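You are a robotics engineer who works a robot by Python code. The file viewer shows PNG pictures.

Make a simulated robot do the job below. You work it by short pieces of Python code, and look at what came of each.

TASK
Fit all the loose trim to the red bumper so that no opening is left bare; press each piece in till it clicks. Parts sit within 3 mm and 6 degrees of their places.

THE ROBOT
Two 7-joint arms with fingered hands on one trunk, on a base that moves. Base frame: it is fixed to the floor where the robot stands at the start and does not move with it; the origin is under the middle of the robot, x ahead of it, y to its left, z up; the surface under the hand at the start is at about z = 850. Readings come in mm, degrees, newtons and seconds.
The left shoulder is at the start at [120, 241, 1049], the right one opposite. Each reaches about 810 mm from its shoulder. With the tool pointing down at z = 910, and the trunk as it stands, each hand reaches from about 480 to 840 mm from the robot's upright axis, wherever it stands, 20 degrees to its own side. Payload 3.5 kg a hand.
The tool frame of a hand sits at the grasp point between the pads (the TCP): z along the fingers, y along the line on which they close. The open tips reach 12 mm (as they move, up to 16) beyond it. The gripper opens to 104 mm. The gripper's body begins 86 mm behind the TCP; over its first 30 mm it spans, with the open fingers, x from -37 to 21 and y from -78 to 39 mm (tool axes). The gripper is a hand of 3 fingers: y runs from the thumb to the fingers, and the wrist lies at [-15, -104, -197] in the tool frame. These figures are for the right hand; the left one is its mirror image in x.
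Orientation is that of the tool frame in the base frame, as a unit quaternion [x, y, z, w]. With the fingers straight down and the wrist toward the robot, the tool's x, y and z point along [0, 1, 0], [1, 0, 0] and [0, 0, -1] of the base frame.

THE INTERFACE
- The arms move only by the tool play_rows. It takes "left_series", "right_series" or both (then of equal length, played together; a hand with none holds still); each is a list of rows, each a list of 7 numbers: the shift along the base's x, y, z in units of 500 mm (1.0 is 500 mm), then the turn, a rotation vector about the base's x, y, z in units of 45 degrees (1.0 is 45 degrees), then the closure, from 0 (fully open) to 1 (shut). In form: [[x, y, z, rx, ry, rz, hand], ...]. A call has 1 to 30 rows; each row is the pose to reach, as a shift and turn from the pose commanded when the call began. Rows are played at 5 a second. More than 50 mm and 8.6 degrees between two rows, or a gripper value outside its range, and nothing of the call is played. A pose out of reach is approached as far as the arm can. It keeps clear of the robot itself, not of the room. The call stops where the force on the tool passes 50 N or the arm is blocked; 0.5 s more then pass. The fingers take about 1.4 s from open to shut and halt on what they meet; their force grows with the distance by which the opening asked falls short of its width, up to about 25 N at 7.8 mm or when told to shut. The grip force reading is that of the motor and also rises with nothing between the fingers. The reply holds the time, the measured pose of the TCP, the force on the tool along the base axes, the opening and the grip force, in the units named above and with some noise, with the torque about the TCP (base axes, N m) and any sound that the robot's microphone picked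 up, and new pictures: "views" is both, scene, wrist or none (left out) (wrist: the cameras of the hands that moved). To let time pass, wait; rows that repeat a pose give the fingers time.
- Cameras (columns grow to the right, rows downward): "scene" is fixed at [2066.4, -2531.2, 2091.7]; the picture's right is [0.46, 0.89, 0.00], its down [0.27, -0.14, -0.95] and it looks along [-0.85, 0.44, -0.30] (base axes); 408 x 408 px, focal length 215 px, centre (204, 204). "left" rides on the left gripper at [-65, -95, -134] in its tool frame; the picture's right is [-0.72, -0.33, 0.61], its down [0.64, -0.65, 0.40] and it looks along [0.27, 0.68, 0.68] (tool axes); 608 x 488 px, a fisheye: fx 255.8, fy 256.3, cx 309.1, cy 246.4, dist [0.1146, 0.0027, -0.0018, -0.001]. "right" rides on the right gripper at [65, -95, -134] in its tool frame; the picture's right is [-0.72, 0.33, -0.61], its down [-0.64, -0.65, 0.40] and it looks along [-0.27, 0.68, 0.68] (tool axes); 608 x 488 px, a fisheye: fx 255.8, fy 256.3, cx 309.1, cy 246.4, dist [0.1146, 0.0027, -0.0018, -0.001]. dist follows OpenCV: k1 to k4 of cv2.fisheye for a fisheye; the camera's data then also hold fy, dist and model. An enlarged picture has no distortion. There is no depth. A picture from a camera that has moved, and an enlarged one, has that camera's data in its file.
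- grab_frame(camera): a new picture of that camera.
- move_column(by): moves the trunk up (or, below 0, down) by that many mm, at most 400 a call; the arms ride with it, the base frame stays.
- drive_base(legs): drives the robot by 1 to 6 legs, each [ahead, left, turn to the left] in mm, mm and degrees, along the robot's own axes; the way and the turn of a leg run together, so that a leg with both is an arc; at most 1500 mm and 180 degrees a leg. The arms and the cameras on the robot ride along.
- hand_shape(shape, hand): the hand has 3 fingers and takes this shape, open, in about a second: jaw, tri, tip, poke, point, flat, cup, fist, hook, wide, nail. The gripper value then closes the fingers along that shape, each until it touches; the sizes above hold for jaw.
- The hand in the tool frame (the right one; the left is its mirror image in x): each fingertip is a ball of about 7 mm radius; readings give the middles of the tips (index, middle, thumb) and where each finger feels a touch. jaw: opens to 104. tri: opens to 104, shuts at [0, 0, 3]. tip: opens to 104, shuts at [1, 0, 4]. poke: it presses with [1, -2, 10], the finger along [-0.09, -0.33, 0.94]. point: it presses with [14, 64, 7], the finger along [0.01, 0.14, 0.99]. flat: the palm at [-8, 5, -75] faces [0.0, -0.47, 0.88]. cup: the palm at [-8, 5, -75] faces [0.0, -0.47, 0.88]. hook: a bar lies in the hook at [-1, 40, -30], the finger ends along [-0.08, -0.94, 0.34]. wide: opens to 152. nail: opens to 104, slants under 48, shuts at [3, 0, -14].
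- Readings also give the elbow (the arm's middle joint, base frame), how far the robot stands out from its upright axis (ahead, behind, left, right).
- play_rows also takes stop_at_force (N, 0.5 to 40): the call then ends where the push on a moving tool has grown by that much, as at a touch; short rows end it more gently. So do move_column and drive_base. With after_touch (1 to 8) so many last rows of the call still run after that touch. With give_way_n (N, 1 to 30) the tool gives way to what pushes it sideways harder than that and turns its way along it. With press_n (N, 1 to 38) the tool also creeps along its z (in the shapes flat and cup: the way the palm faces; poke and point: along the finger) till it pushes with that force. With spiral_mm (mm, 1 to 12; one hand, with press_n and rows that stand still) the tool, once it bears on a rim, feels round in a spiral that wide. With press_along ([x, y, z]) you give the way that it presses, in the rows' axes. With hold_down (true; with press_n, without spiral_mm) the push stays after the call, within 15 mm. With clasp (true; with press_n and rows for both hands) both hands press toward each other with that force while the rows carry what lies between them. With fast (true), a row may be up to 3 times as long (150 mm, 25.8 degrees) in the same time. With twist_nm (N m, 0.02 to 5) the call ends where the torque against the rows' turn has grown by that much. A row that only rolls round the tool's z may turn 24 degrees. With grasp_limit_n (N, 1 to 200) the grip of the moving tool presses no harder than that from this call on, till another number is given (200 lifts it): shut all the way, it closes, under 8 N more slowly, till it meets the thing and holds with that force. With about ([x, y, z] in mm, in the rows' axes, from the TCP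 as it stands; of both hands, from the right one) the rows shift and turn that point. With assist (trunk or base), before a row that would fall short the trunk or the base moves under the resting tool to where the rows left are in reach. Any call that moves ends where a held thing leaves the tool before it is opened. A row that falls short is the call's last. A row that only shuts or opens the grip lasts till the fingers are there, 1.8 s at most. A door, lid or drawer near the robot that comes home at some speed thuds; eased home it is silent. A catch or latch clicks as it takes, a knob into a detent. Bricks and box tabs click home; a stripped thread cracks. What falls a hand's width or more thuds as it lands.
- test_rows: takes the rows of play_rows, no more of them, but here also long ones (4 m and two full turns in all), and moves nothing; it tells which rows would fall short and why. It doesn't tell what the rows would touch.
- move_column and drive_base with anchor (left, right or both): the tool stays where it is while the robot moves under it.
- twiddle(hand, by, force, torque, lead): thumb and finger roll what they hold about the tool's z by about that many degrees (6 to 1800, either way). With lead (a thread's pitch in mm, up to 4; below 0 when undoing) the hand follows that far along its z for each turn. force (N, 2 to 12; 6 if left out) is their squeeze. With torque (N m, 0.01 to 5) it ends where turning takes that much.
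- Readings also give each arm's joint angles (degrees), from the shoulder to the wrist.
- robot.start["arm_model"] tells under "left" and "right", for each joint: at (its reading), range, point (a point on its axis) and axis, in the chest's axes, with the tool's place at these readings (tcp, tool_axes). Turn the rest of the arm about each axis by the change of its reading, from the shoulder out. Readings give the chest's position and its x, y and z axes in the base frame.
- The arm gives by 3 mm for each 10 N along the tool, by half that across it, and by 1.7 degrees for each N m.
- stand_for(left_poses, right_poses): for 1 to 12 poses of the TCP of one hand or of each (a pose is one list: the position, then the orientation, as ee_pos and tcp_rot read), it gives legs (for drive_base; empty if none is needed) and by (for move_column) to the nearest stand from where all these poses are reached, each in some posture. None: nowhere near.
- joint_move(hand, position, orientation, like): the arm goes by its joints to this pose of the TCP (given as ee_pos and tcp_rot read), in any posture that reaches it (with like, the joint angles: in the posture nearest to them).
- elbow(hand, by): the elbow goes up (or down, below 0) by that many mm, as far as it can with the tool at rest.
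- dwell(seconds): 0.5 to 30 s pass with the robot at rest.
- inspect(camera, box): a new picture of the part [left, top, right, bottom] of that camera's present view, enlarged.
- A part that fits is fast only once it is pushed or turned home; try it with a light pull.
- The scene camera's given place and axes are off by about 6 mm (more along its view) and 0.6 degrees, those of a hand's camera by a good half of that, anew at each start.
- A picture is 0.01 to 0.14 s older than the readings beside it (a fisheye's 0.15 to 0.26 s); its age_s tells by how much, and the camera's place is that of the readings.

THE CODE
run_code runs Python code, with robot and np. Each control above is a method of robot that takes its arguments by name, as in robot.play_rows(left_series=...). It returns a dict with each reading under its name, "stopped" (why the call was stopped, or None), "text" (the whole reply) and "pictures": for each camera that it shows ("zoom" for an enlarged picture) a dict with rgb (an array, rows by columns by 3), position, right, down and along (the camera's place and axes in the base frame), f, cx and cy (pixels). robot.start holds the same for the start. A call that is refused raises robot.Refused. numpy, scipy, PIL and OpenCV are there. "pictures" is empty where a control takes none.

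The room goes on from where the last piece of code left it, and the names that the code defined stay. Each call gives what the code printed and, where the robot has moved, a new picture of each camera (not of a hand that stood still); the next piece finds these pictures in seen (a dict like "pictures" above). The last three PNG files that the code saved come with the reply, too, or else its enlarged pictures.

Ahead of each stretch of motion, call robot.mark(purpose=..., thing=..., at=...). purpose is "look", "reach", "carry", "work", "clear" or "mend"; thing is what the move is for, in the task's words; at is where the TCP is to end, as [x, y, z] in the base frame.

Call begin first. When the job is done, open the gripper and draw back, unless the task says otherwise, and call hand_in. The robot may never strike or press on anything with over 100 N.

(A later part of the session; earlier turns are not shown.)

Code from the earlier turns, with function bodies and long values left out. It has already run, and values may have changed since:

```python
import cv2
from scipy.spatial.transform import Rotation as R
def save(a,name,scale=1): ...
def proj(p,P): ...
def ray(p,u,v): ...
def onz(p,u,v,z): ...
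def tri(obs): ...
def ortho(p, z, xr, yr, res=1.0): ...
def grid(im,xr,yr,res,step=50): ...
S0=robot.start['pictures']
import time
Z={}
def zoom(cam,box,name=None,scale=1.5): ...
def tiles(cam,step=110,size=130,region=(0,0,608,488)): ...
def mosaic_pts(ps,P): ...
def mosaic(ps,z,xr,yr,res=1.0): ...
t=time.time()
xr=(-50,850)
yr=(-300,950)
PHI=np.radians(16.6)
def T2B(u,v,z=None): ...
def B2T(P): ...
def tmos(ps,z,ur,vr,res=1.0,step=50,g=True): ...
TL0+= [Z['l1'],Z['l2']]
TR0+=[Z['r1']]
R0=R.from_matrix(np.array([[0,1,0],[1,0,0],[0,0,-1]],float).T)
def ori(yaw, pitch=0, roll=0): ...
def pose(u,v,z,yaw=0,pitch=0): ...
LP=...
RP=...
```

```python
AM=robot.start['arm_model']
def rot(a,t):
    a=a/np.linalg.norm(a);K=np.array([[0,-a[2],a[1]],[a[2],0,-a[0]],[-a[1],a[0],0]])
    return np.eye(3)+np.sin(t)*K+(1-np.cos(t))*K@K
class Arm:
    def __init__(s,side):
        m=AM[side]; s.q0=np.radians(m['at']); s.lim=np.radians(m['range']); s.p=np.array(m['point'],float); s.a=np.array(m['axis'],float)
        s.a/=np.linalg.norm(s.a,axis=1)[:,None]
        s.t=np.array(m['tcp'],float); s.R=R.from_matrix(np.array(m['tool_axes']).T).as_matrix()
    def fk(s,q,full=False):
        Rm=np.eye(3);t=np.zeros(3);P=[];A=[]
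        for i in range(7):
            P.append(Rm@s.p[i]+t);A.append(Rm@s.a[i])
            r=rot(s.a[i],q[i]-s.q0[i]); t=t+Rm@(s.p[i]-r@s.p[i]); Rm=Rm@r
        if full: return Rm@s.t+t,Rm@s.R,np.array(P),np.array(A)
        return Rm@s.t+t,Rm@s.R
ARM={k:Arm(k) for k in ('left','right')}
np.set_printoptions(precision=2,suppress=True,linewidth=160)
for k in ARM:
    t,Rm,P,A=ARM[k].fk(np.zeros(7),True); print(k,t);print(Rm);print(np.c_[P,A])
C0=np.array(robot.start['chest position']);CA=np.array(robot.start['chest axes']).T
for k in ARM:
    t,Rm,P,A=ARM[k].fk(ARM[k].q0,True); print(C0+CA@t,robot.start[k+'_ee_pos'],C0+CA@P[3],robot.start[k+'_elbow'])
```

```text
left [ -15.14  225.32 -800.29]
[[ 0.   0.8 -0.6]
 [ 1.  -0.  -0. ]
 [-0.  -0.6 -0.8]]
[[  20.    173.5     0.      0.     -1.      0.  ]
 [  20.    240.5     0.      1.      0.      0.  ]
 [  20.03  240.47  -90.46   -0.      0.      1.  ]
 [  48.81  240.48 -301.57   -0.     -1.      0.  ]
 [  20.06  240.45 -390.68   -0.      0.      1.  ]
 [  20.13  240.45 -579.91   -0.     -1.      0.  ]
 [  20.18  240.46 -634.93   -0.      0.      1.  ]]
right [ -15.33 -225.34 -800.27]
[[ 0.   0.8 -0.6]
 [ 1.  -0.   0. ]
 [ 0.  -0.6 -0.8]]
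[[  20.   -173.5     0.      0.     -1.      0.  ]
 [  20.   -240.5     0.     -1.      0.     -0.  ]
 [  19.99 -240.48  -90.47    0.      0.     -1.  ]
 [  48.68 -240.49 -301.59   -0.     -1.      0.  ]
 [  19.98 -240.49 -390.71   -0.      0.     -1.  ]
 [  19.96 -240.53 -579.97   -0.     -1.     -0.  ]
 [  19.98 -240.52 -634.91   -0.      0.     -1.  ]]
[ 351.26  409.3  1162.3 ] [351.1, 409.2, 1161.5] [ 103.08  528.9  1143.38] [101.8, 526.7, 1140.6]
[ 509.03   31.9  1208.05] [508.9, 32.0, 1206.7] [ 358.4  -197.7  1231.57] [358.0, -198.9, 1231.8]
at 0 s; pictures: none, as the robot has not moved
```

```python
def sf(a=None,b=None):
    kw={}
    if a: kw['left_poses']=a
    if b: kw['right_poses']=b
    r=robot.stand_for(**kw); return r['text'].replace('\n',' ')
def bp(x,y,z,yaw=0): return [x,y,z]+[float(a) for a in (R.from_euler('z',yaw,degrees=True)*R0).as_quat()]
t=time.time()
for z in (865,935):
  for x in (200,250,300,350,400,450,780,820,860,900,950,1000):
    print(z,x,sf([bp(x,240,z)]),'|',sf([bp(x,0,z)]) if x<500 else '')
print(time.time()-t)
r=robot.test_rows(left_series=[[-0.1,-0.3,-0.45,0,0,0.37,0]]);print(r['text'])
```

```text
865 200 legs: [] by: 300.0 | legs: [[-150.0, 75.0, 0.0]] by: 0.0
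865 250 legs: [] by: 300.0 | legs: [[-150.0, 0.0, 0.0]] by: 0.0
865 300 legs: [] by: 200.0 | legs: [[-75.0, 0.0, 0.0]] by: 0.0
865 350 legs: [] by: 200.0 | legs: [] by: 100.0
865 400 legs: [[-75.0, 0.0, 0.0]] by: 0.0 | legs: [] by: 0.0
865 450 legs: [] by: 100.0 | legs: [] by: 0.0
865 780 legs: [[0.0, 0.0, -30.0]] by: 0.0 | 
865 820 legs: [[75.0, -75.0, 0.0], [0.0, 0.0, -30.0]] by: 100.0 | 
865 860 legs: [[600.0, -450.0, 0.0]] by: 0.0 | 
865 900 legs: [[600.0, -450.0, 0.0]] by: 0.0 | 
865 950 legs: [[675.0, -450.0, 0.0]] by: 0.0 | 
865 1000 legs: [[750.0, -450.0, 0.0]] by: 0.0 | 
935 200 legs: [] by: 400.0 | legs: [[-150.0, 0.0, 0.0]] by: 0.0
935 250 legs: [] by: 300.0 | legs: [[-75.0, 0.0, 0.0]] by: 0.0
935 300 legs: [[-150.0, 0.0, 0.0]] by: 0.0 | legs: [[-75.0, 0.0, 0.0]] by: 0.0
935 350 legs: [[-75.0, -75.0, 0.0]] by: 0.0 | legs: [] by: 0.0
935 400 legs: [[-75.0, 0.0, 0.0]] by: 0.0 | legs: [] by: 0.0
935 450 legs: [] by: 0.0 | legs: [] by: 0.0
935 780 legs: [[0.0, 0.0, -30.0]] by: 0.0 | 
935 820 legs: [[150.0, 0.0, 0.0], [0.0, 0.0, -15.0]] by: 200.0 | 
935 860 legs: [[75.0, 150.0, 0.0], [0.0, 0.0, -60.0]] by: 200.0 | 
935 900 legs: [[675.0, -450.0, 0.0]] by: 100.0 | 
935 950 legs: [[675.0, -450.0, 0.0]] by: 0.0 | 
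935 1000 legs: [[825.0, -375.0, 0.0]] by: 0.0 | 
17.83872890472412
left hand would fall short: row 1 (row 1: joint 4 at its end (1 is at the shoulder); short by 133.0 mm and 8.0 degrees; the last pose is in reach with the trunk moved by 300.0 mm; with assist the robot looks for a place from which the rows are in reach)
left fingertips at the last pose, as now bent (base frame): [[359.0, 270.0, 933.0], [355.0, 286.0, 932.0], [245.0, 242.0, 934.0]]
at 0 s; pictures: scene
```

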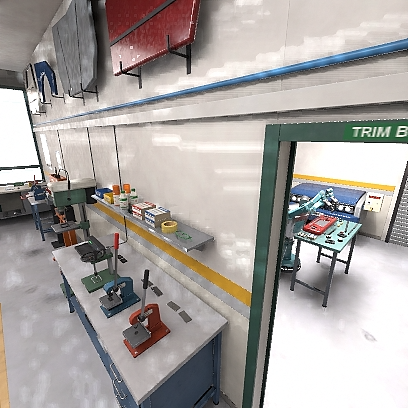

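```python
def zat(cam,P,half=50,ref=None):
    ref=ref or CUR[cam]
    c=proj(ref,P); u0=int(np.clip(round(c[0]-half),0,608-2*half)); v0=int(np.clip(round(c[1]-half),0,488-2*half))
    return robot.inspect(camera=cam,box=[u0,v0,u0+2*half,v0+2*half])['pictures']['zoom']
CUR=dict(S0)
def upright(p,P,fov_mm=80,size=600):
    # virtual upright camera looking at P
    o=np.array(p['position']); a=P-o; d=np.linalg.norm(a); a/=d
    r=np.cross(a,[0,0,1.]); r/=np.linalg.norm(r); dn=np.cross(a,r)
    g=(np.arange(size)-size/2)*fov_mm/size
    X,Y=np.meshgrid(g,g)
    return mosaic_pts([p],P+X[...,None]*r+Y[...,None]*dn)
ims=[]
for cam,P,f in [('left',T2B(380,85,915),110),('left',T2B(420,-260,895),120),('left',T2B(567,-90,865),100),('left',T2B(618,-210,860),130),('left',T2B(500,610,860),100),('left',T2B(540,515,860),100)]:
    p=zat(cam,P,30); TL0.append(p); ims.append(upright(p,P,f,500))
save(np.vstack([np.hstack(ims[:3]),np.hstack(ims[3:])]),'a.png')
ims=[]
for cam,P,f in [('right',T2B(380,85,915),110),('right',T2B(320,-260,880),120),('right',T2B(635,180,860),70),('right',T2B(665,85,860),130),('right',T2B(690,220,860),110),('right',T2B(700,-90,870),100)]:
    p=zat(cam,P,35); TR0.append(p); ims.append(upright(p,P,f,500))
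save(np.vstack([np.hstack(ims[:3]),np.hstack(ims[3:])]),'b.png')
ims=[]
for P,f in [(T2B(360,-260,880),260),(T2B(620,-120,865),320),(T2B(620,200,865),320),(T2B(380,195,915),320)]:
    c=proj(S0['scene'],P); p=robot.inspect(camera='scene',box=[int(c[0]-14),int(c[1]-14),int(c[0]+14),int(c[1]+14)])['pictures']['zoom']; print(p['f']); ims.append(upright(p,P,f,600))
save(np.vstack([np.hstack(ims[:2]),np.hstack(ims[2:])]),'c.png')
```

```text
3128.8
3128.8
3128.8
3128.8
at 0 s; pictures: a.png, b.png, c.png
```

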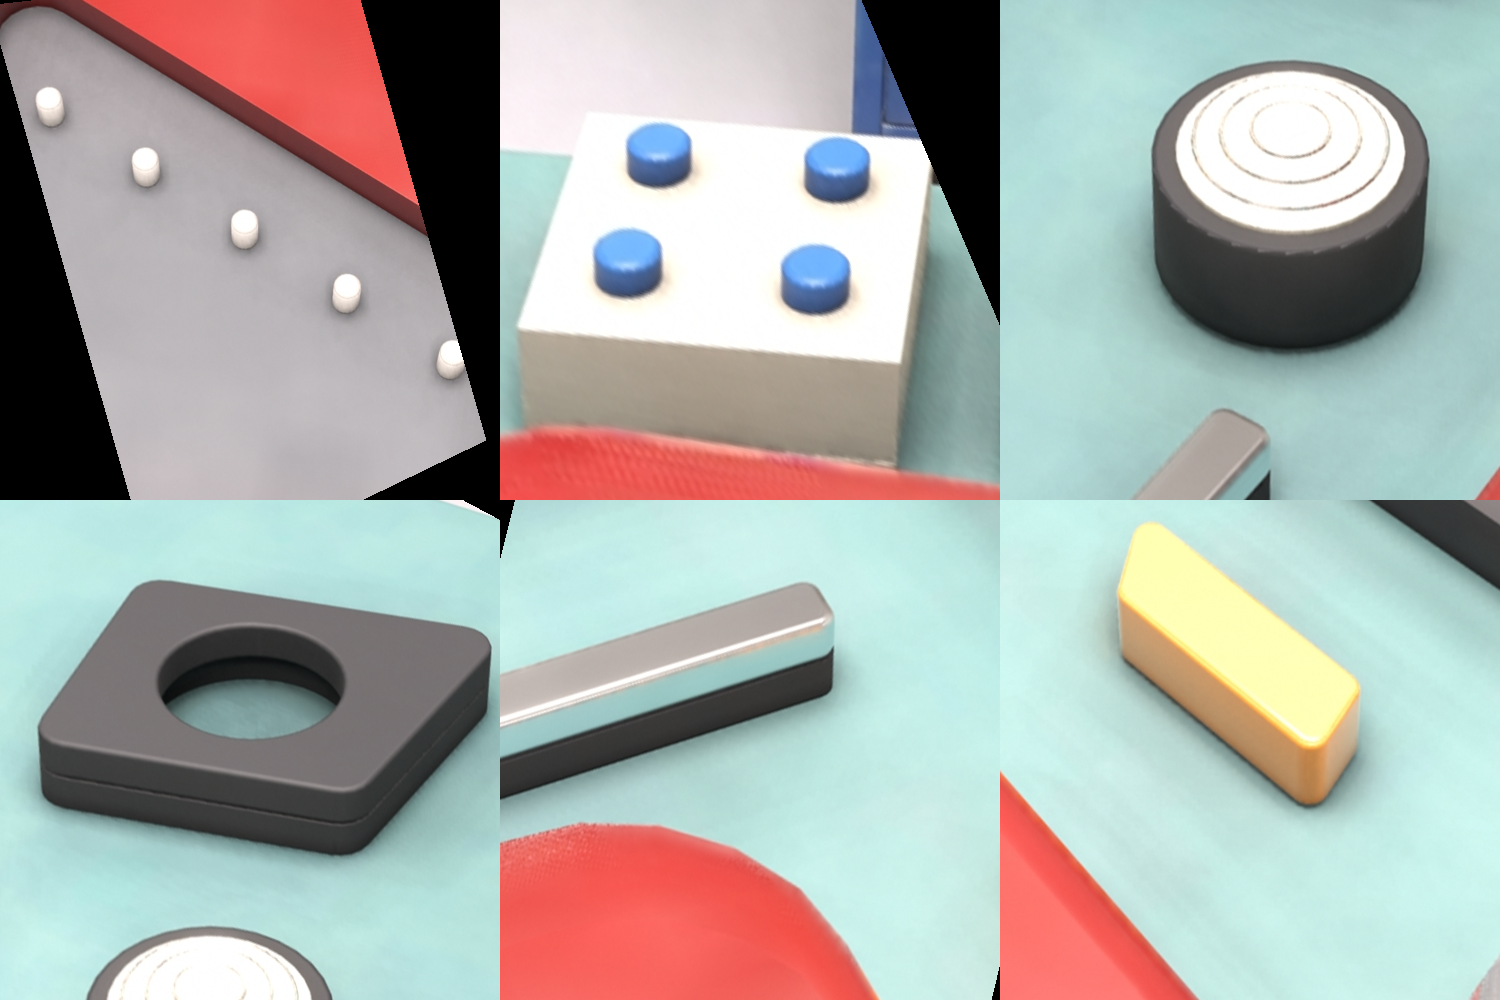

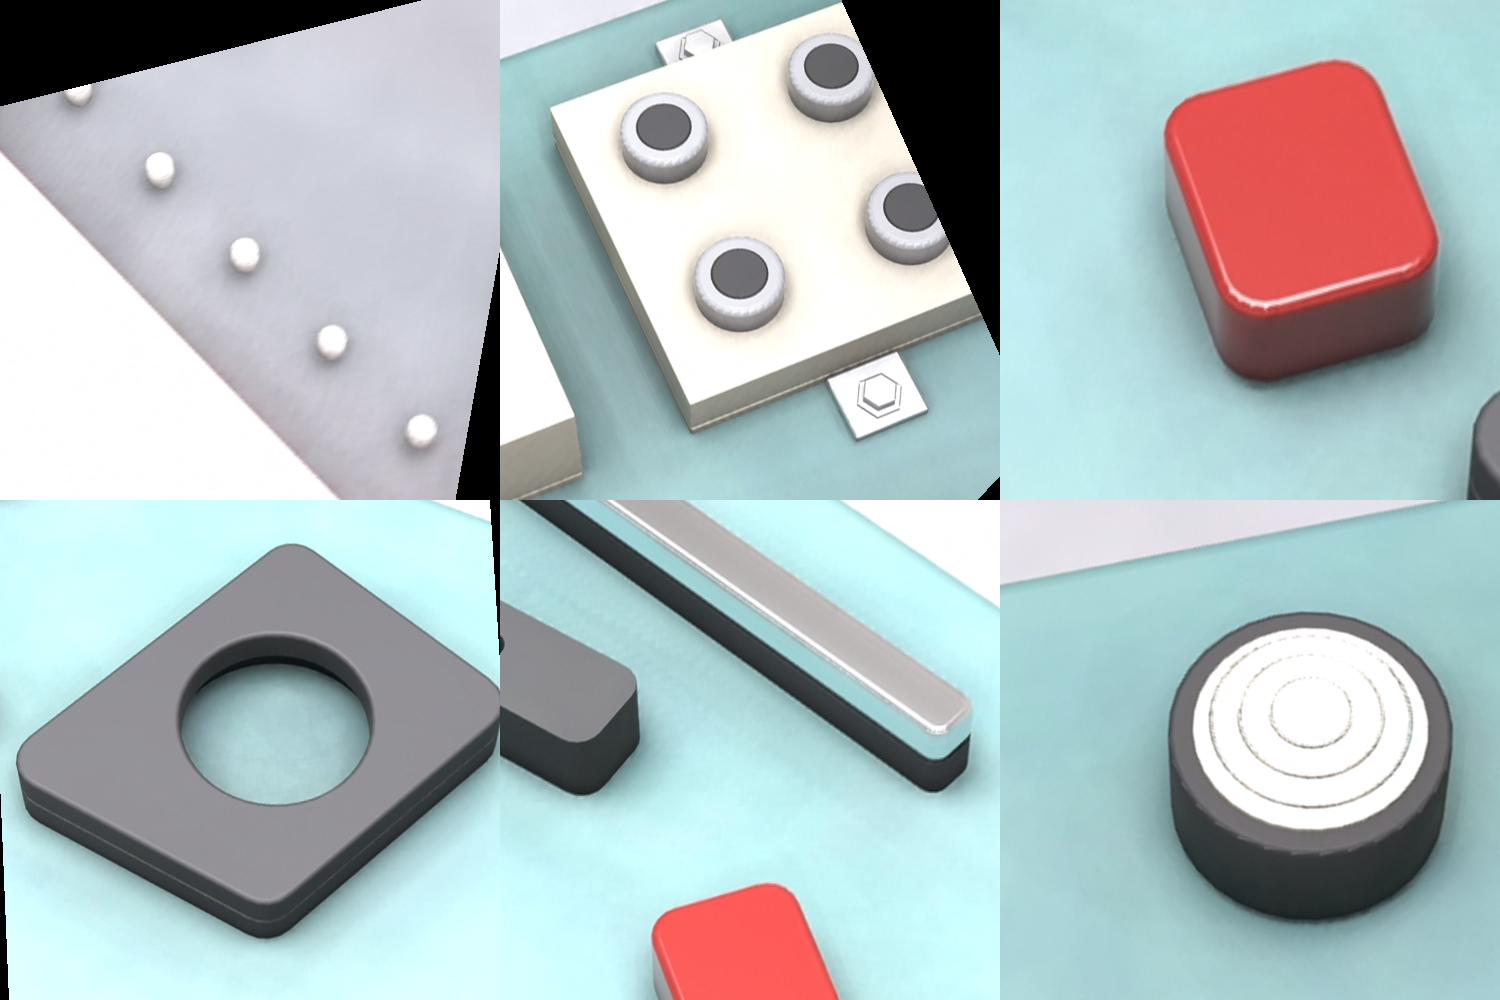

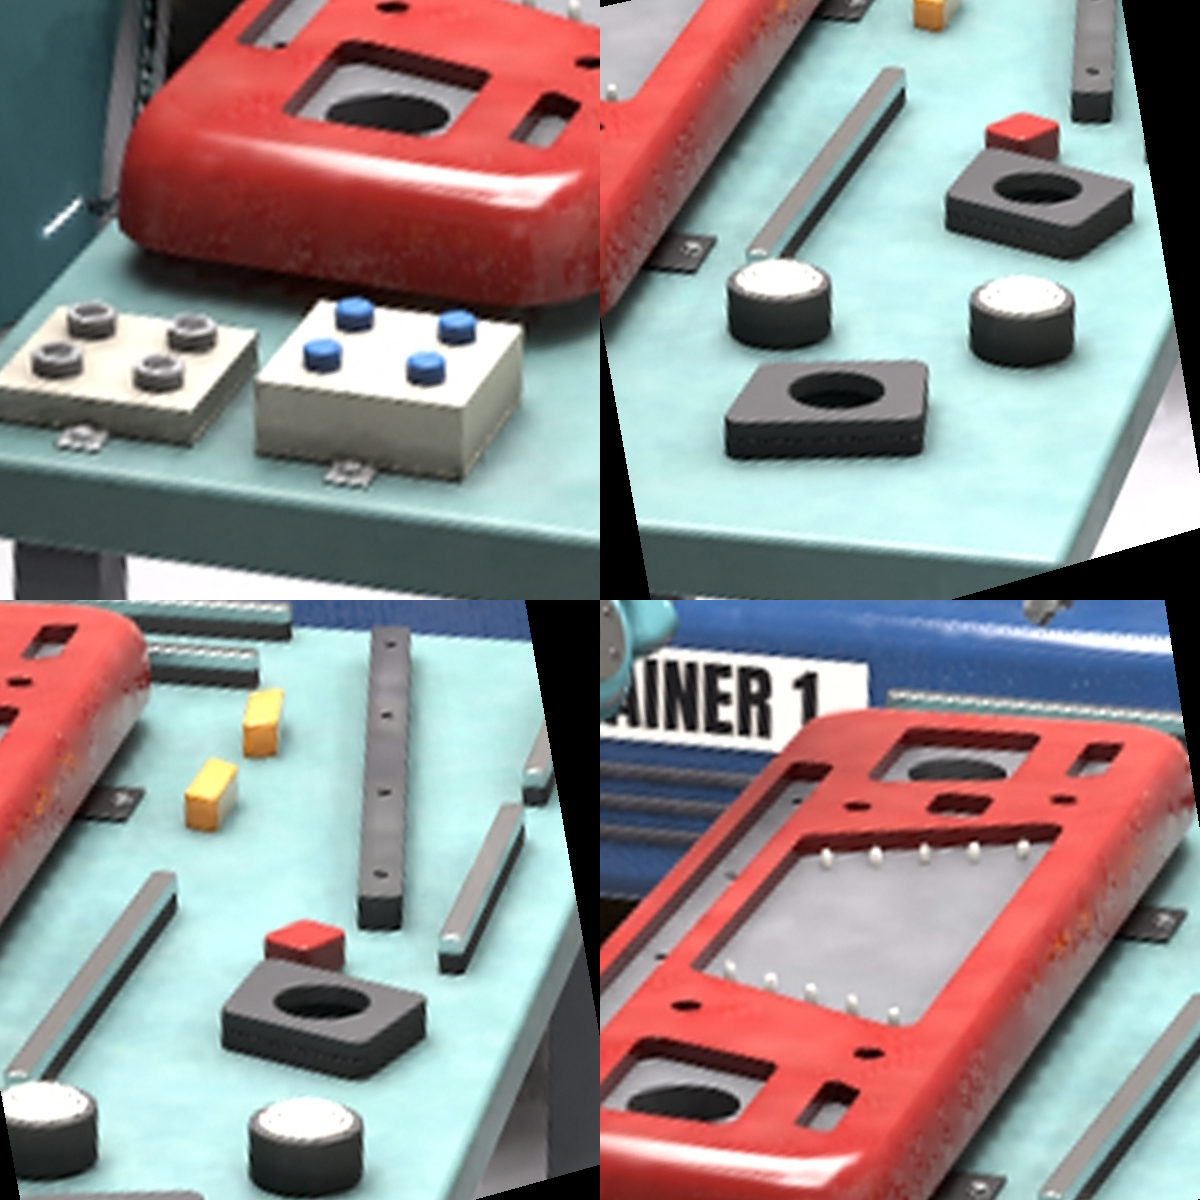

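```python
def Ry(t):
    t=np.asarray(t,float);c,s=np.cos(t),np.sin(t);o=np.zeros_like(t);l=o+1
    return np.stack([np.stack([c,o,s],-1),np.stack([o,l,o],-1),np.stack([-s,o,c],-1)],-2)
def Rz(t):
    t=np.asarray(t,float);c,s=np.cos(t),np.sin(t);o=np.zeros_like(t);l=o+1
    return np.stack([np.stack([c,-s,o],-1),np.stack([s,c,o],-1),np.stack([o,o,l],-1)],-2)
Rt0=ARM['left'].fk(np.zeros(7))[1]; Wt=Rt0.T@(np.array([20.1,240.45,-579.9])-ARM['left'].fk(np.zeros(7))[0])
SH=np.array([20,240.5,0]); EO=np.array([28.75,0,-301.6]); FO=np.array([-28.75,0,-278.3])
LIM=np.array(AM['left']['range'],float)
MY=np.diag([1,-1,1.]);MX=np.diag([-1,1,1.])
q4g=np.radians(np.linspace(12,170,400)); dg=np.linalg.norm(EO+Ry(-q4g)@FO,axis=1)
def ik_all(side,Pc,Rc,psi=np.radians(np.arange(-180,180,10))):
    # Pc (N,3), Rc (N,3,3) in the chest frame -> q (N,S,7) deg, elbow (N,S,3), W, d
    if side=='right': Pc=Pc@MY; Rc=MY@Rc@MX
    W=Pc+Rc@Wt; w=W-SH; d=np.linalg.norm(w,axis=1); n=w/d[:,None]
    q4=np.interp(-d,-dg,q4g)
    w0=EO+Ry(-q4)@FO; n0=w0/np.linalg.norm(w0,axis=1)[:,None]
    e0=EO-(n0@EO)[:,None]*n0; e0/=np.linalg.norm(e0,axis=1)[:,None]+1e-9
    F0=np.stack([n0,e0,np.cross(n0,e0)],-1)
    a=np.array([-0.3,0.3,-1.])-(n@np.array([-0.3,0.3,-1.]))[:,None]*n; a/=np.linalg.norm(a,axis=1)[:,None]; b=np.cross(n,a)
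    e=a[:,None]*np.cos(psi)[None,:,None]+b[:,None]*np.sin(psi)[None,:,None]; nn=np.broadcast_to(n[:,None],e.shape)
    Rs=np.stack([nn,e,np.cross(nn,e)],-1)@np.swapaxes(F0,-1,-2)[:,None]
    q2=np.arcsin(np.clip(-Rs[...,1,2],-1,1)); q1=-np.arctan2(Rs[...,0,2],Rs[...,2,2]); q3=np.arctan2(Rs[...,1,0],Rs[...,1,1])
    Rw=np.swapaxes(Rs@Ry(-q4)[:,None],-1,-2)@(Rc@Rt0.T)[:,None]
    be=np.arccos(np.clip(Rw[...,2,2],-1,1)); q5=np.arctan2(Rw[...,1,2],Rw[...,0,2]); q7=np.arctan2(Rw[...,2,1],-Rw[...,2,0])
    q=np.degrees(np.stack([q1,q2,q3,np.broadcast_to(q4[:,None],q1.shape),q5,-be,q7],-1))
    q_b=q.copy(); q_b[...,0]=(q[...,0]+360)%360-180; q_b[...,1]=180-q[...,1]; q_b[...,2]=(q[...,2]+360)%360-180
    E=SH+Rs@EO
    return np.concatenate([q,q_b],1),np.concatenate([E,E],1),W,d
for k in ARM:
    t,Rm=ARM[k].fk(ARM[k].q0); q,E,W,d=ik_all(k,t[None],Rm[None],np.radians(np.arange(-180,180,1)))
    i=np.argmin(np.abs(q[0]-np.degrees(ARM[k].q0)).sum(1)); print(q[0,i],np.degrees(ARM[k].q0),d)
def margin(side,stands,u,v,z,yaw,ret=False):
    # stands (N,4): ub,vb,heading(table),column
    h=np.radians(stands[:,2]); Rb=Rz(h); Rch=Rb@CA
    c=np.c_[stands[:,:2],np.zeros(len(h))]+Rb@np.array([100,0,1055.8])+np.c_[np.zeros((len(h),2)),stands[:,3]]
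    Pc=np.einsum('nji,nj->ni',Rch,np.array([u,v,z])-c); Rc=np.swapaxes(Rch,1,2)@(Rz(np.radians(yaw))@R0.as_matrix())
    q,E,W,d=ik_all(side,Pc,Rc)
    m=np.minimum(q-LIM[:,0],LIM[:,1]-q); m[...,3]=np.minimum(m[...,3],(572-d[:,None])*0.6); m=m.min(-1)
    def body(P): return np.linalg.norm(np.stack([np.maximum(np.abs(P[...,0])-40,0),np.maximum(np.abs(P[...,1])-70,0),np.maximum(P[...,2]-0,0)],-1),axis=-1)-90-50
    m=np.minimum(m,body(E)*.3); m=np.minimum(m,body((E+W[:,None])/2)*.3); m=np.minimum(m,body(W)[:,None]*.3)
    Ez=c[:,2,None]+E@CA[2]
    m=np.minimum(m,(Ez-1000)*.3)
    if ret: i=m.argmax(1); return m.max(1),q[np.arange(len(i)),i]
    return m.max(1)
G=np.array([[ub,vb,h,c] for ub in (-90,-60,-30,0) for vb in range(-100,501,50) for h in (-45,-30,-16.6,0,15,30,45) for c in (100,150,200,250,300,350)],float)
print(len(G))
TASKS={
'slatA':[(540,100,865,[-2])],'slatB':[(703,290,865,[0])],'slatC':[(703,570,865,[0])]}
def best(side,u,v,z,yaws): 
    return np.max([np.minimum(margin(side,G,u,v,z,y),margin(side,G,u,v,z+70,y)) for y in yaws],0)
t=time.time()
M={}
ANY={'left':[-90,-60,-30,0,30],'right':[90,60,30,0,-30]}
for s in ('left','right'):
    f=lambda *a: best(s,*a)
    sg=-1 if s=='left' else 1
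    M['slatA',s]=np.minimum(f(540,100,865,[-2]),f(429,195,930,[0]))
    M['slatB',s]=np.minimum(f(703,290,865,[0]),f(332,195,930,[0]))
    M['slatC',s]=np.minimum(f(703,570,865,[0]),f(356,195,930,[0]))
    M['slatD',s]=np.minimum(f(395,610,865,[-90,90]),f(381,195,930,[0]))
    M['slatE',s]=np.minimum(f(395,700,865,[-90,90]),f(405,195,930,[0]))
    M['strip',s]=np.minimum(f(630,470,865,[9.5]),f(286,195,930,[0]))
    M['ambL',s]=np.minimum(f(540,460,865,[0]),f(436,476,930,[0]))
    M['ambR',s]=np.minimum(f(540,460,865,[0]),f(436,-85,930,[0]))
    M['cap',s]=np.minimum(f(635,180,865,[-28,62]),f(383,378,930,[0,-90,90]))
    M['bezL',s]=np.minimum(f(665,85,865,[-112]),f(358,460,930,[0]))
    M['bezR',s]=np.minimum(f(618,-210,865,[103]),f(358,-70,930,[0]))
    M['lampL',s]=np.minimum(f(567,-90,875,ANY[s]),f(358,460,930,ANY[s]))
    M['lampR',s]=np.minimum(f(700,-90,875,ANY[s]),f(358,-70,930,ANY[s]))
    M['senL',s]=np.minimum(f(335,-240,880,ANY[s]),np.minimum(f(436,401,930,ANY[s]),f(329,359,930,ANY[s])))
    M['senR',s]=np.minimum(f(293,-280,880,ANY[s]),np.minimum(f(436,-9,930,ANY[s]),f(329,33,930,ANY[s])))
    M['clipL',s]=np.minimum(f(420,-240,900,ANY[s]),np.minimum(f(287,389,940,ANY[s]),f(287,260,940,ANY[s])))
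    M['clipR',s]=np.minimum(f(420,-280,900,ANY[s]),np.minimum(f(287,131,940,ANY[s]),f(287,2,940,ANY[s])))
print(time.time()-t)
for k in M: i=M[k].argmax(); print(k,round(M[k][i],1),G[i],(M[k]>5).sum())
```

```text
[  40.13  104.38   36.42  109.68  111.65 -105.93   28.93] [  40.38  104.46   36.1   109.68  111.71 -105.82   28.88] [381.44]
[ 140.54   -3.42  -60.08   63.8    73.08 -115.41   62.68] [ 140.71   -3.28  -60.46   63.84   73.48 -115.16   62.76] [522.84]
2184
41.56071424484253
('slatA', 'left') 31.0 [ -90. -100.   15.  200.] 601
('slatB', 'left') 25.3 [-90. 500. -45. 100.] 141
('slatC', 'left') 27.2 [-90. 400. -30. 100.] 271
('slatD', 'left') 30.7 [-90. 150.   0. 350.] 717
('slatE', 'left') 33.8 [-90. 200.   0. 350.] 711
('strip', 'left') 23.4 [-90. 500. -45. 100.] 150
('ambL', 'left') 42.6 [ -30. -100.    0.  150.] 1114
('ambR', 'left') 33.1 [-90. 250. -45. 350.] 530
('cap', 'left') 39.5 [  0. -50.   0. 250.] 878
('bezL', 'left') 24.6 [   0. -100.  -30.  150.] 89
('bezR', 'left') -8.5 [   0. -100.  -45.  350.] 0
('lampL', 'left') 44.2 [ -30.  -100.   -16.6  350. ] 597
('lampR', 'left') 24.4 [  0. 250. -45. 100.] 162
('senL', 'left') 39.0 [ -90.  -100.   -16.6  350. ] 461
('senR', 'left') 20.4 [ -90.  -100.   -16.6  350. ] 150
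('clipL', 'left') 31.1 [ -90.  -100.   -16.6  300. ] 278
('clipR', 'left') 12.9 [ -90. -100.    0.  300.] 25
('slatA', 'right') 34.9 [-90.  300.  -16.6 100. ] 928
('slatB', 'right') 11.5 [-90. 500.  45. 300.] 20
('slatC', 'right') 14.4 [-60. 500.  45. 350.] 11
('slatD', 'right') 20.5 [-90. 500.  45. 350.] 59
('slatE', 'right') 23.6 [-90. 500.  45. 350.] 54
('strip', 'right') 10.8 [  0. 450.  45. 350.] 9
('ambL', 'right') 33.3 [-90. 500.   0. 250.] 521
('ambR', 'right') 46.0 [-90. 400.  30. 350.] 508
('cap', 'right') 44.6 [-60. -50.  45. 200.] 874
('bezL', 'right') 23.5 [-60. 150.  45. 150.] 129
('bezR', 'right') 5.9 [ -30. -100.   15.  250.] 1
('lampL', 'right') 49.5 [-90. 100.  45. 350.] 752
('lampR', 'right') 29.4 [-60. 300.  15. 150.] 547
('senL', 'right') 35.7 [-90. 250.  15. 350.] 739
('senR', 'right') 50.9 [-90.  250.  -16.6 350. ] 1350
('clipL', 'right') 32.3 [-90. -50.  45. 350.] 578
('clipR', 'right') 38.8 [-90.  200.  -16.6 350. ] 763
at 0 s; pictures: none, as the robot has not moved
```

```python
names=sorted({k[0] for k in M}); A=np.array([np.maximum(M[n,'left'],M[n,'right']) for n in names])
nb=[i for i,n in enumerate(names) if n!='bezR']
cnt=(A>8).sum(0)
for i in np.argsort(-cnt)[:12]: print(G[i],cnt[i],[n for j,n in enumerate(names) if A[j,i]<=8])
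B=A[nb]; res=[]
for i in range(len(G)):
    s=np.maximum(B[:,i:i+1],B).min(0); j=s.argmax(); res.append((s[j],i,j))
res.sort(reverse=True)
for s,i,j in res[:20:2]: print(round(s,1),G[i],G[j])
for st in ([0,0,-16.6,250],[-30,0,-16.6,250],[0,0,-16.6,300],[-30,200,0,200],[-30,250,0,250],[-60,200,0,150],[-60,350,-16.6,200]):
    i=np.argmin(np.abs(G-st).sum(1)); print(G[i],{n:(int(M[n,'left'][i]),int(M[n,'right'][i])) for n in names})
```

```text
[-90. 350.   0. 150.] 11 ['bezL', 'bezR', 'lampR', 'slatB', 'slatC', 'strip']
[-90. 350.   0. 100.] 11 ['bezL', 'bezR', 'lampR', 'slatB', 'slatC', 'strip']
[-30.  400.  -16.6 100. ] 11 ['ambL', 'ambR', 'bezL', 'bezR', 'lampR', 'strip']
[-30.  400.  -16.6 150. ] 11 ['ambL', 'ambR', 'bezL', 'bezR', 'lampR', 'strip']
[-60. 250.   0. 100.] 11 ['ambR', 'bezL', 'bezR', 'clipR', 'slatB', 'strip']
[-60.  350.  -16.6 100. ] 11 ['ambL', 'ambR', 'bezL', 'bezR', 'lampR', 'strip']
[-60.  350.  -16.6 150. ] 11 ['ambL', 'ambR', 'bezL', 'bezR', 'lampR', 'strip']
[  0.  350.  -16.6 300. ] 10 ['ambL', 'ambR', 'bezL', 'bezR', 'lampR', 'slatB', 'strip']
[-90. 350. -30. 200.] 10 ['ambL', 'ambR', 'bezL', 'bezR', 'lampL', 'lampR', 'senL']
[-90.  350.  -16.6 100. ] 10 ['ambL', 'ambR', 'bezL', 'bezR', 'lampR', 'slatB', 'strip']
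[-30.  350.  -16.6 250. ] 10 ['ambL', 'ambR', 'bezL', 'bezR', 'lampR', 'slatB', 'strip']
[  0. 400. -30. 250.] 10 ['ambL', 'ambR', 'bezL', 'bezR', 'lampL', 'lampR', 'strip']
8.3 [  0. 250.  45. 350.] [-90. 350. -30. 100.]
8.3 [-30. 250.  45. 300.] [-90. 350. -30. 100.]
8.2 [-90. 350. -30. 200.] [-30. 250.  45. 300.]
8.0 [-60. 400. -30. 100.] [-30. 250.  45. 300.]
7.7 [  0. 250.  45. 300.] [-90. 350. -30. 100.]
7.4 [  0. 300.  30. 300.] [-60. 400. -30. 100.]
7.4 [  0. 250.  45. 100.] [-60. 400. -30. 100.]
7.4 [  0. 200.  45. 350.] [-60. 400. -30. 100.]
7.4 [-30. 300.  30. 250.] [-60. 400. -30. 100.]
7.4 [-30. 300.  30. 150.] [-60. 400. -30. 100.]
[  0.    0.  -16.6 250. ] {'ambL': (25, -163), 'ambR': (19, -163), 'bezL': (-8, -150), 'bezR': (-87, -50), 'cap': (29, -73), 'clipL': (-1, -49), 'clipR': (-16, 8), 'lampL': (28, -79), 'lampR': (7, -26), 'senL': (21, -70), 'senR': (-7, 20), 'slatA': (-12, -20), 'slatB': (-25, -141), 'slatC': (-26, -266), 'slatD': (-19, -187), 'slatE': (-16, -235), 'strip': (-26, -188)}
[-30.    0.  -16.6 250. ] {'ambL': (28, -171), 'ambR': (23, -171), 'bezL': (-24, -164), 'bezR': (-98, -67), 'cap': (32, -88), 'clipL': (1, -47), 'clipR': (-11, 10), 'lampL': (30, -87), 'lampR': (5, -42), 'senL': (24, -79), 'senR': (-1, 26), 'slatA': (-7, -24), 'slatB': (-22, -154), 'slatC': (-39, -276), 'slatD': (-15, -195), 'slatE': (-11, -242), 'strip': (-26, -198)}
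[  0.    0.  -16.6 300. ] {'ambL': (29, -172), 'ambR': (23, -172), 'bezL': (-21, -159), 'bezR': (-98, -62), 'cap': (33, -84), 'clipL': (3, -45), 'clipR': (-9, 12), 'lampL': (32, -88), 'lampR': (6, -38), 'senL': (25, -79), 'senR': (-1, 27), 'slatA': (-5, -22), 'slatB': (-15, -151), 'slatC': (-39, -274), 'slatD': (-11, -196), 'slatE': (-8, -243), 'strip': (-17, -196)}
[-30. 200.   0. 200.] {'ambL': (3, -31), 'ambR': (-26, -31), 'bezL': (-81, -58), 'bezR': (-224, -49), 'cap': (18, 14), 'clipL': (-58, 12), 'clipR': (-79, -1), 'lampL': (-38, 5), 'lampR': (-92, 18), 'senL': (-41, 15), 'senR': (-56, 5), 'slatA': (17, 20), 'slatB': (-3, -33), 'slatC': (3, -140), 'slatD': (10, -53), 'slatE': (17, -98), 'strip': (-16, -62)}
[-30. 250.   0. 250.] {'ambL': (6, -19), 'ambR': (-37, -19), 'bezL': (-102, -59), 'bezR': (-255, -72), 'cap': (-1, 15), 'clipL': (-92, 8), 'clipR': (-113, 0), 'lampL': (-69, 15), 'lampR': (-120, 4), 'senL': (-77, 24), 'senR': (-93, 11), 'slatA': (1, 16), 'slatB': (-11, -29), 'slatC': (1, -126), 'slatD': (14, -38), 'slatE': (21, -82), 'strip': (-12, -52)}
[-60. 200.   0. 150.] {'ambL': (9, -34), 'ambR': (-32, -34), 'bezL': (-90, -67), 'bezR': (-229, -58), 'cap': (15, 8), 'clipL': (-60, 17), 'clipR': (-81, 3), 'lampL': (-42, 5), 'lampR': (-99, 10), 'senL': (-41, 15), 'senR': (-55, 11), 'slatA': (16, 25), 'slatB': (0, -40), 'slatC': (-1, -145), 'slatD': (17, -54), 'slatE': (22, -100), 'strip': (-11, -67)}
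[-60.  350.  -16.6 200. ] {'ambL': (-2, -24), 'ambR': (-54, -24), 'bezL': (-92, -98), 'bezR': (-266, -136), 'cap': (9, -14), 'clipL': (-107, 20), 'clipR': (-129, 20), 'lampL': (-74, 12), 'lampR': (-122, -50), 'senL': (-95, 18), 'senR': (-112, 37), 'slatA': (5, 27), 'slatB': (3, -57), 'slatC': (19, -133), 'slatD': (21, -32), 'slatE': (23, -70), 'strip': (0, -61)}
at 0 s; pictures: none, as the robot has not moved
```

```python
from scipy.optimize import least_squares
from scipy import ndimage as ndi
CAL={'left':np.zeros(6),'right':np.zeros(6)}
def camR(p): return R.from_matrix(np.array([p['right'],p['down'],p['along']],float).T).as_matrix()
def cor(p,cam,d=None):
    d=CAL[cam] if d is None else d
    Rr=camR(p); Rn=Rr@R.from_rotvec(np.radians(d[3:])).as_matrix()
    q=dict(p); q['position']=np.array(p['position'])+Rr@d[:3]; q['right'],q['down'],q['along']=Rn.T
    return q
class View:
    def __init__(s,cam,full=None,ps=None,name=''):
        s.cam=cam; s.name=name
        if full is None:
            r=robot.grab_frame(camera=cam); full=r['pictures'][cam]
        s.full=full; s.ps=ps or []; s.obs={}; s.dv=np.zeros(6)
    def c(s,p): return cor(p,s.cam,CAL[s.cam]+s.dv)
    def pics(s): return [s.c(p) for p in s.ps+[s.full]]
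    def pos(s): return B2T(s.c(s.full)['position'])
    def zoom(s,uvz,mm=40):
        P=T2B(*uvz); f=s.c(s.full); c=proj(f,P); d=np.linalg.norm(P-f['position'])
        if not(0<c[0]<608 and 0<c[1]<488): return None
        half=int(np.clip(mm/d*270,22,200))
        u0=int(np.clip(round(c[0]-half),0,608-2*half)); v0=int(np.clip(round(c[1]-half),0,488-2*half))
        p=robot.inspect(camera=s.cam,box=[u0,v0,u0+2*half,v0+2*half])['pictures']['zoom']; s.ps.append(p); return p
    def sample(s,UVZ):
        return mosaic_pts(s.pics(),T2B(UVZ[...,0],UVZ[...,1],UVZ[...,2]))
    def bestpic(s,UVZ):
        P=T2B(UVZ[...,0],UVZ[...,1],UVZ[...,2]).reshape(-1,3); b=None;bs=-1
        for p in s.pics():
            uv=proj(p,P); h,w=p['rgb'].shape[:2]
            ok=np.mean((uv[:,0]>1)&(uv[:,0]<w-2)&(uv[:,1]>1)&(uv[:,1]<h-2)); sc=ok**8*p['f']
            if sc>bs: bs=sc;b=p
        return b
    def map(s,z,ur,vr,res=0.5,step=50,g=True): return tmos(s.pics(),z,ur,vr,res,step,g)
def samp(p,UVZ):
    uv=np.nan_to_num(proj(p,T2B(UVZ[...,0],UVZ[...,1],UVZ[...,2])),nan=-1e3).astype(np.float32)
    return cv2.remap(p['rgb'].astype(np.float32),uv[...,0],uv[...,1],cv2.INTER_LINEAR,borderMode=cv2.BORDER_REPLICATE)
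def edges(V,pts,nrm,z,w,pol=None,sig=0.25,single=True):
    t=np.arange(-w-1,w+1.01,0.05); tan=np.stack([-nrm[:,1],nrm[:,0]],-1); acc=0
    Q=pts[:,None]+nrm[:,None]*t[None,:,None]; Q=np.dstack([Q,np.broadcast_to(np.asarray(z,float).reshape(-1,1),Q.shape[:2])])
    p=V.bestpic(Q[::3,::20]) if single else None
    for o in (-.3,0,.3):
        Q2=Q.copy(); Q2[...,:2]+=o*tan[:,None]
        acc=acc+(samp(p,Q2) if single else V.sample(Q2).astype(np.float32))/3
    g=ndi.gaussian_filter1d(acc,sig/0.05,axis=1,order=1)/0.05
    m=np.linalg.norm(g,axis=2) if pol is None else g@np.asarray(pol,float)
    m[:,np.abs(t)>w]=-1e9; i=m.argmax(1)
    return pts+nrm*t[i][:,None],m[np.arange(len(i)),i]
def fitcircle(V,u,v,z,r,w=2.5,pol=None,fixr=False,arc=None,it=3):
    a=np.radians(np.arange(0,360,5)) if arc is None else np.radians(np.arange(arc[0],arc[1],4)); n=np.stack([np.cos(a),np.sin(a)],-1); c=np.array([u,v],float)
    for k in range(it):
        E,m=edges(V,c+r*n,n,z,w if k==0 else max(0.7,w/2**k),pol)
        ok=m>0.25*np.median(m)
        f=(lambda x:np.linalg.norm(E[ok]-x[:2],axis=1)-(r if fixr else x[2]))
        s=least_squares(f,np.r_[c,r],loss='cauchy',f_scale=0.6 if k==0 else 0.15); c=s.x[:2]; r=r if fixr else s.x[2]
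    return c[0],c[1],r,float(np.median(np.abs(s.fun))),float(np.mean(np.abs(s.fun)<0.25)*ok.mean())
def patch(V,u,v,z,half,size=300,curves=()):
    g=(size/2-np.arange(size))*2*half/size; U,W_=np.meshgrid(u+g,v+g,indexing='ij')
    im=V.sample(np.stack([U,W_,np.full_like(U,z)],-1)).copy(); cp=V.pos()
    for cu in curves:
        cu=np.asarray(cu,float)
        if cu.shape[1]==3: cu=cp[:2]+(cu[:,:2]-cp[:2])*((z-cp[2])/(cu[:,2]-cp[2]))[:,None]
        for a in cu: cv2.circle(im,(int(round((size/2-(a[1]-v)*size/2/half)*16)),int(round((size/2-(a[0]-u)*size/2/half)*16))),10,(0,255,0),-1,cv2.LINE_AA,4)
    return im
def circ(u,v,r,z=None,n=24):
    a=np.linspace(0,2*np.pi,n,endpoint=False); c=np.c_[u+r*np.cos(a),v+r*np.sin(a)]
    return c if z is None else np.c_[c,np.full(n,z)]
def sheet(ims,cols,name):
    ims=list(ims)
    while len(ims)%cols: ims.append(np.zeros_like(ims[0]))
    save(np.vstack([np.hstack(ims[i:i+cols]) for i in range(0,len(ims),cols)]),name)
def addobs(V,name,u,v,z):
    f=V.c(V.full); d=camR(f).T@(T2B(u,v,z)-f['position']); V.obs[name]=d/np.linalg.norm(d)
FE={'sFL':[436,401.5,922,7.7],'sNL':[329,359.5,922,7.7],'sFR':[436,-9,922,7.7],'sNR':[329,32,922,7.7],
    'c0':[285,392,912,3.7],'c1':[286,261,912,3.7],'c2':[287,129,912,3.7],'c3':[287,-1,912,3.7],
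    'lL':[358,464,912,28],'lR':[359,-71,912,28]}
VL0=View('left',S0['left'],TL0,'L0'); VR0=View('right',S0['right'],TR0,'R0'); VIEWS=[VL0,VR0]
def measure(V,names,w=4,zoomit=True,show=None,store=True,minq=0.55):
    ims=[];out={}
    for n in names:
        u,v,z,r=FE[n]
        if zoomit and V.zoom((u,v,z),r+12) is None: continue
        c=fitcircle(V,u,v,z,r,min(w,r*0.9)); print(V.name,n,np.round(c,2),'d',np.round([c[0]-u,c[1]-v],2))
        if store and c[4]>minq and abs(c[2]-r)<0.6+0.03*r: addobs(V,n,c[0],c[1],z)
        im=patch(V,c[0],c[1],z,r+6,200,[circ(*c[:3])]); cv2.putText(im,n,(2,12),0,0.45,(0,0,255),1); ims.append(im); out[n]=c
    if show: sheet(ims,6,show)
    return out
measure(VL0,list(FE),show='a.png'); measure(VR0,['sFR','sNR','c3','lR'],show='b.png')
print(robot.grab_frame(camera='left')['pictures']['left']['position'],robot.grab_frame(camera='left')['pictures']['left']['position'],VL0.ps[-1]['position'],VL0.ps[-1]['along'])
```

```text
L0 sFL [436.45 402.16   7.85   0.01   1.  ] d [0.45 0.66]
L0 sNL [329.19 359.69   7.86   0.     1.  ] d [0.19 0.19]
L0 sFR [438.13 -10.68   7.77   0.     1.  ] d [ 2.13 -1.68]
L0 sNR [330.93  30.31   7.78   0.01   1.  ] d [ 1.93 -1.69]
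L0 c0 [285.5  392.72   3.82   0.     1.  ] d [0.5  0.72]
L0 c1 [286.26 261.03   3.81   0.     1.  ] d [0.26 0.03]
L0 c2 [287.06 128.69   3.79   0.     1.  ] d [ 0.06 -0.31]
L0 lL [358.51 464.62  28.09   0.01   1.  ] d [0.51 0.62]
L0 lR [361.28 -72.71  27.82   0.04   0.81] d [ 2.28 -1.71]
R0 sFR [434.67  -8.61   7.92   0.     1.  ] d [-1.33  0.39]
R0 sNR [327.17  33.72   7.85   0.     1.  ] d [-1.83  1.72]
R0 c3 [283.88  -0.19   3.79   0.02   1.  ] d [-3.12  0.81]
R0 lR [357.01 -71.99  28.16   0.01   1.  ] d [-1.99 -0.99]
[ 257.9  344.1 1294.3] [ 257.9  344.1 1294.3] [ 257.9  344.1 1294.3] [ 0.68  0.27 -0.68]
at 0 s; pictures: a.png, b.png
```

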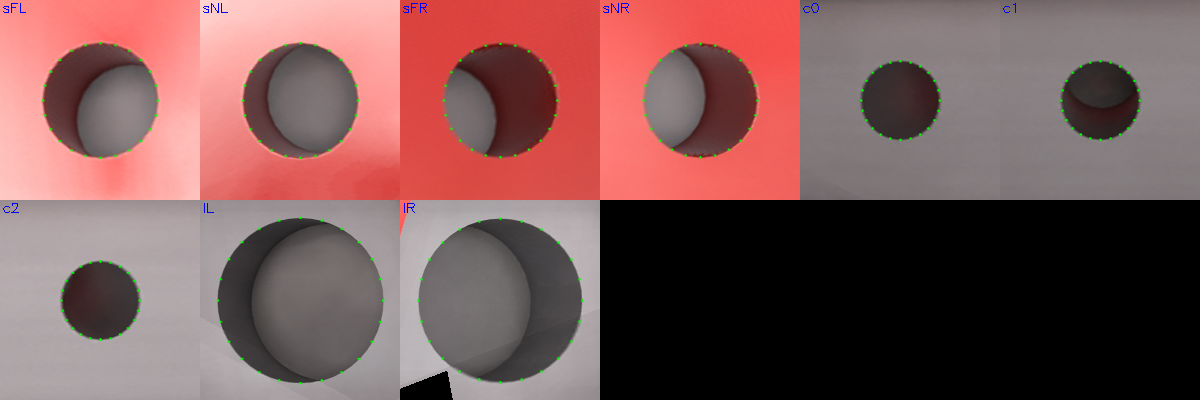

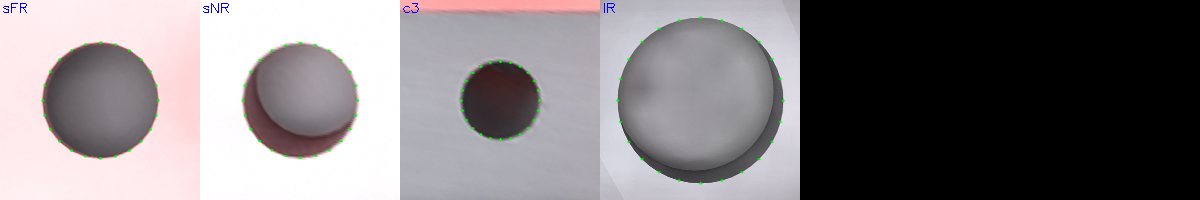

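```python
for V in (VL0,VR0):
    for P,m in [((420,-275,898),50),((700,-90,875),45),((567,-90,875),45),((665,85,865),70),((618,-210,865),70),((635,180,865),35),((660,280,870),50),((700,220,865),50),((535,-20,865),50),((545,220,865),50)]:
        V.zoom(P,m)
VR0.zoom((302,-278,877),50)
for P,m in [((540,520,865),50),((600,660,865),60),((705,660,865),60),((510,620,865),50),((280,620,865),60),((510,715,865),60),((436,478,922),50),((358,460,922),70),((383,378,922),35),((436,-85,922),50),((380,310,915),70),((380,85,915),70),((286,400,920),50)]: VL0.zoom(P,m)
for P,m in [((436,-85,922),45),((358,-70,922),65),((380,85,915),65),((286,0,920),50)]: VR0.zoom(P,m)
save(np.vstack([VL0.map(871,(500,760),(-300,330),0.5),VR0.map(871,(500,760),(-300,330),0.5)]),'a.png')
save(np.hstack([VL0.map(898,(240,490),(-350,-200),0.3,25),VR0.map(898,(240,490),(-350,-200),0.3,25),VR0.map(877,(240,490),(-350,-200),0.3,25)]),'b.png')
save(VL0.map(871,(230,760),(330,760),0.5),'c.png')
```

```text
at 0 s; pictures: a.png, b.png, c.png
```

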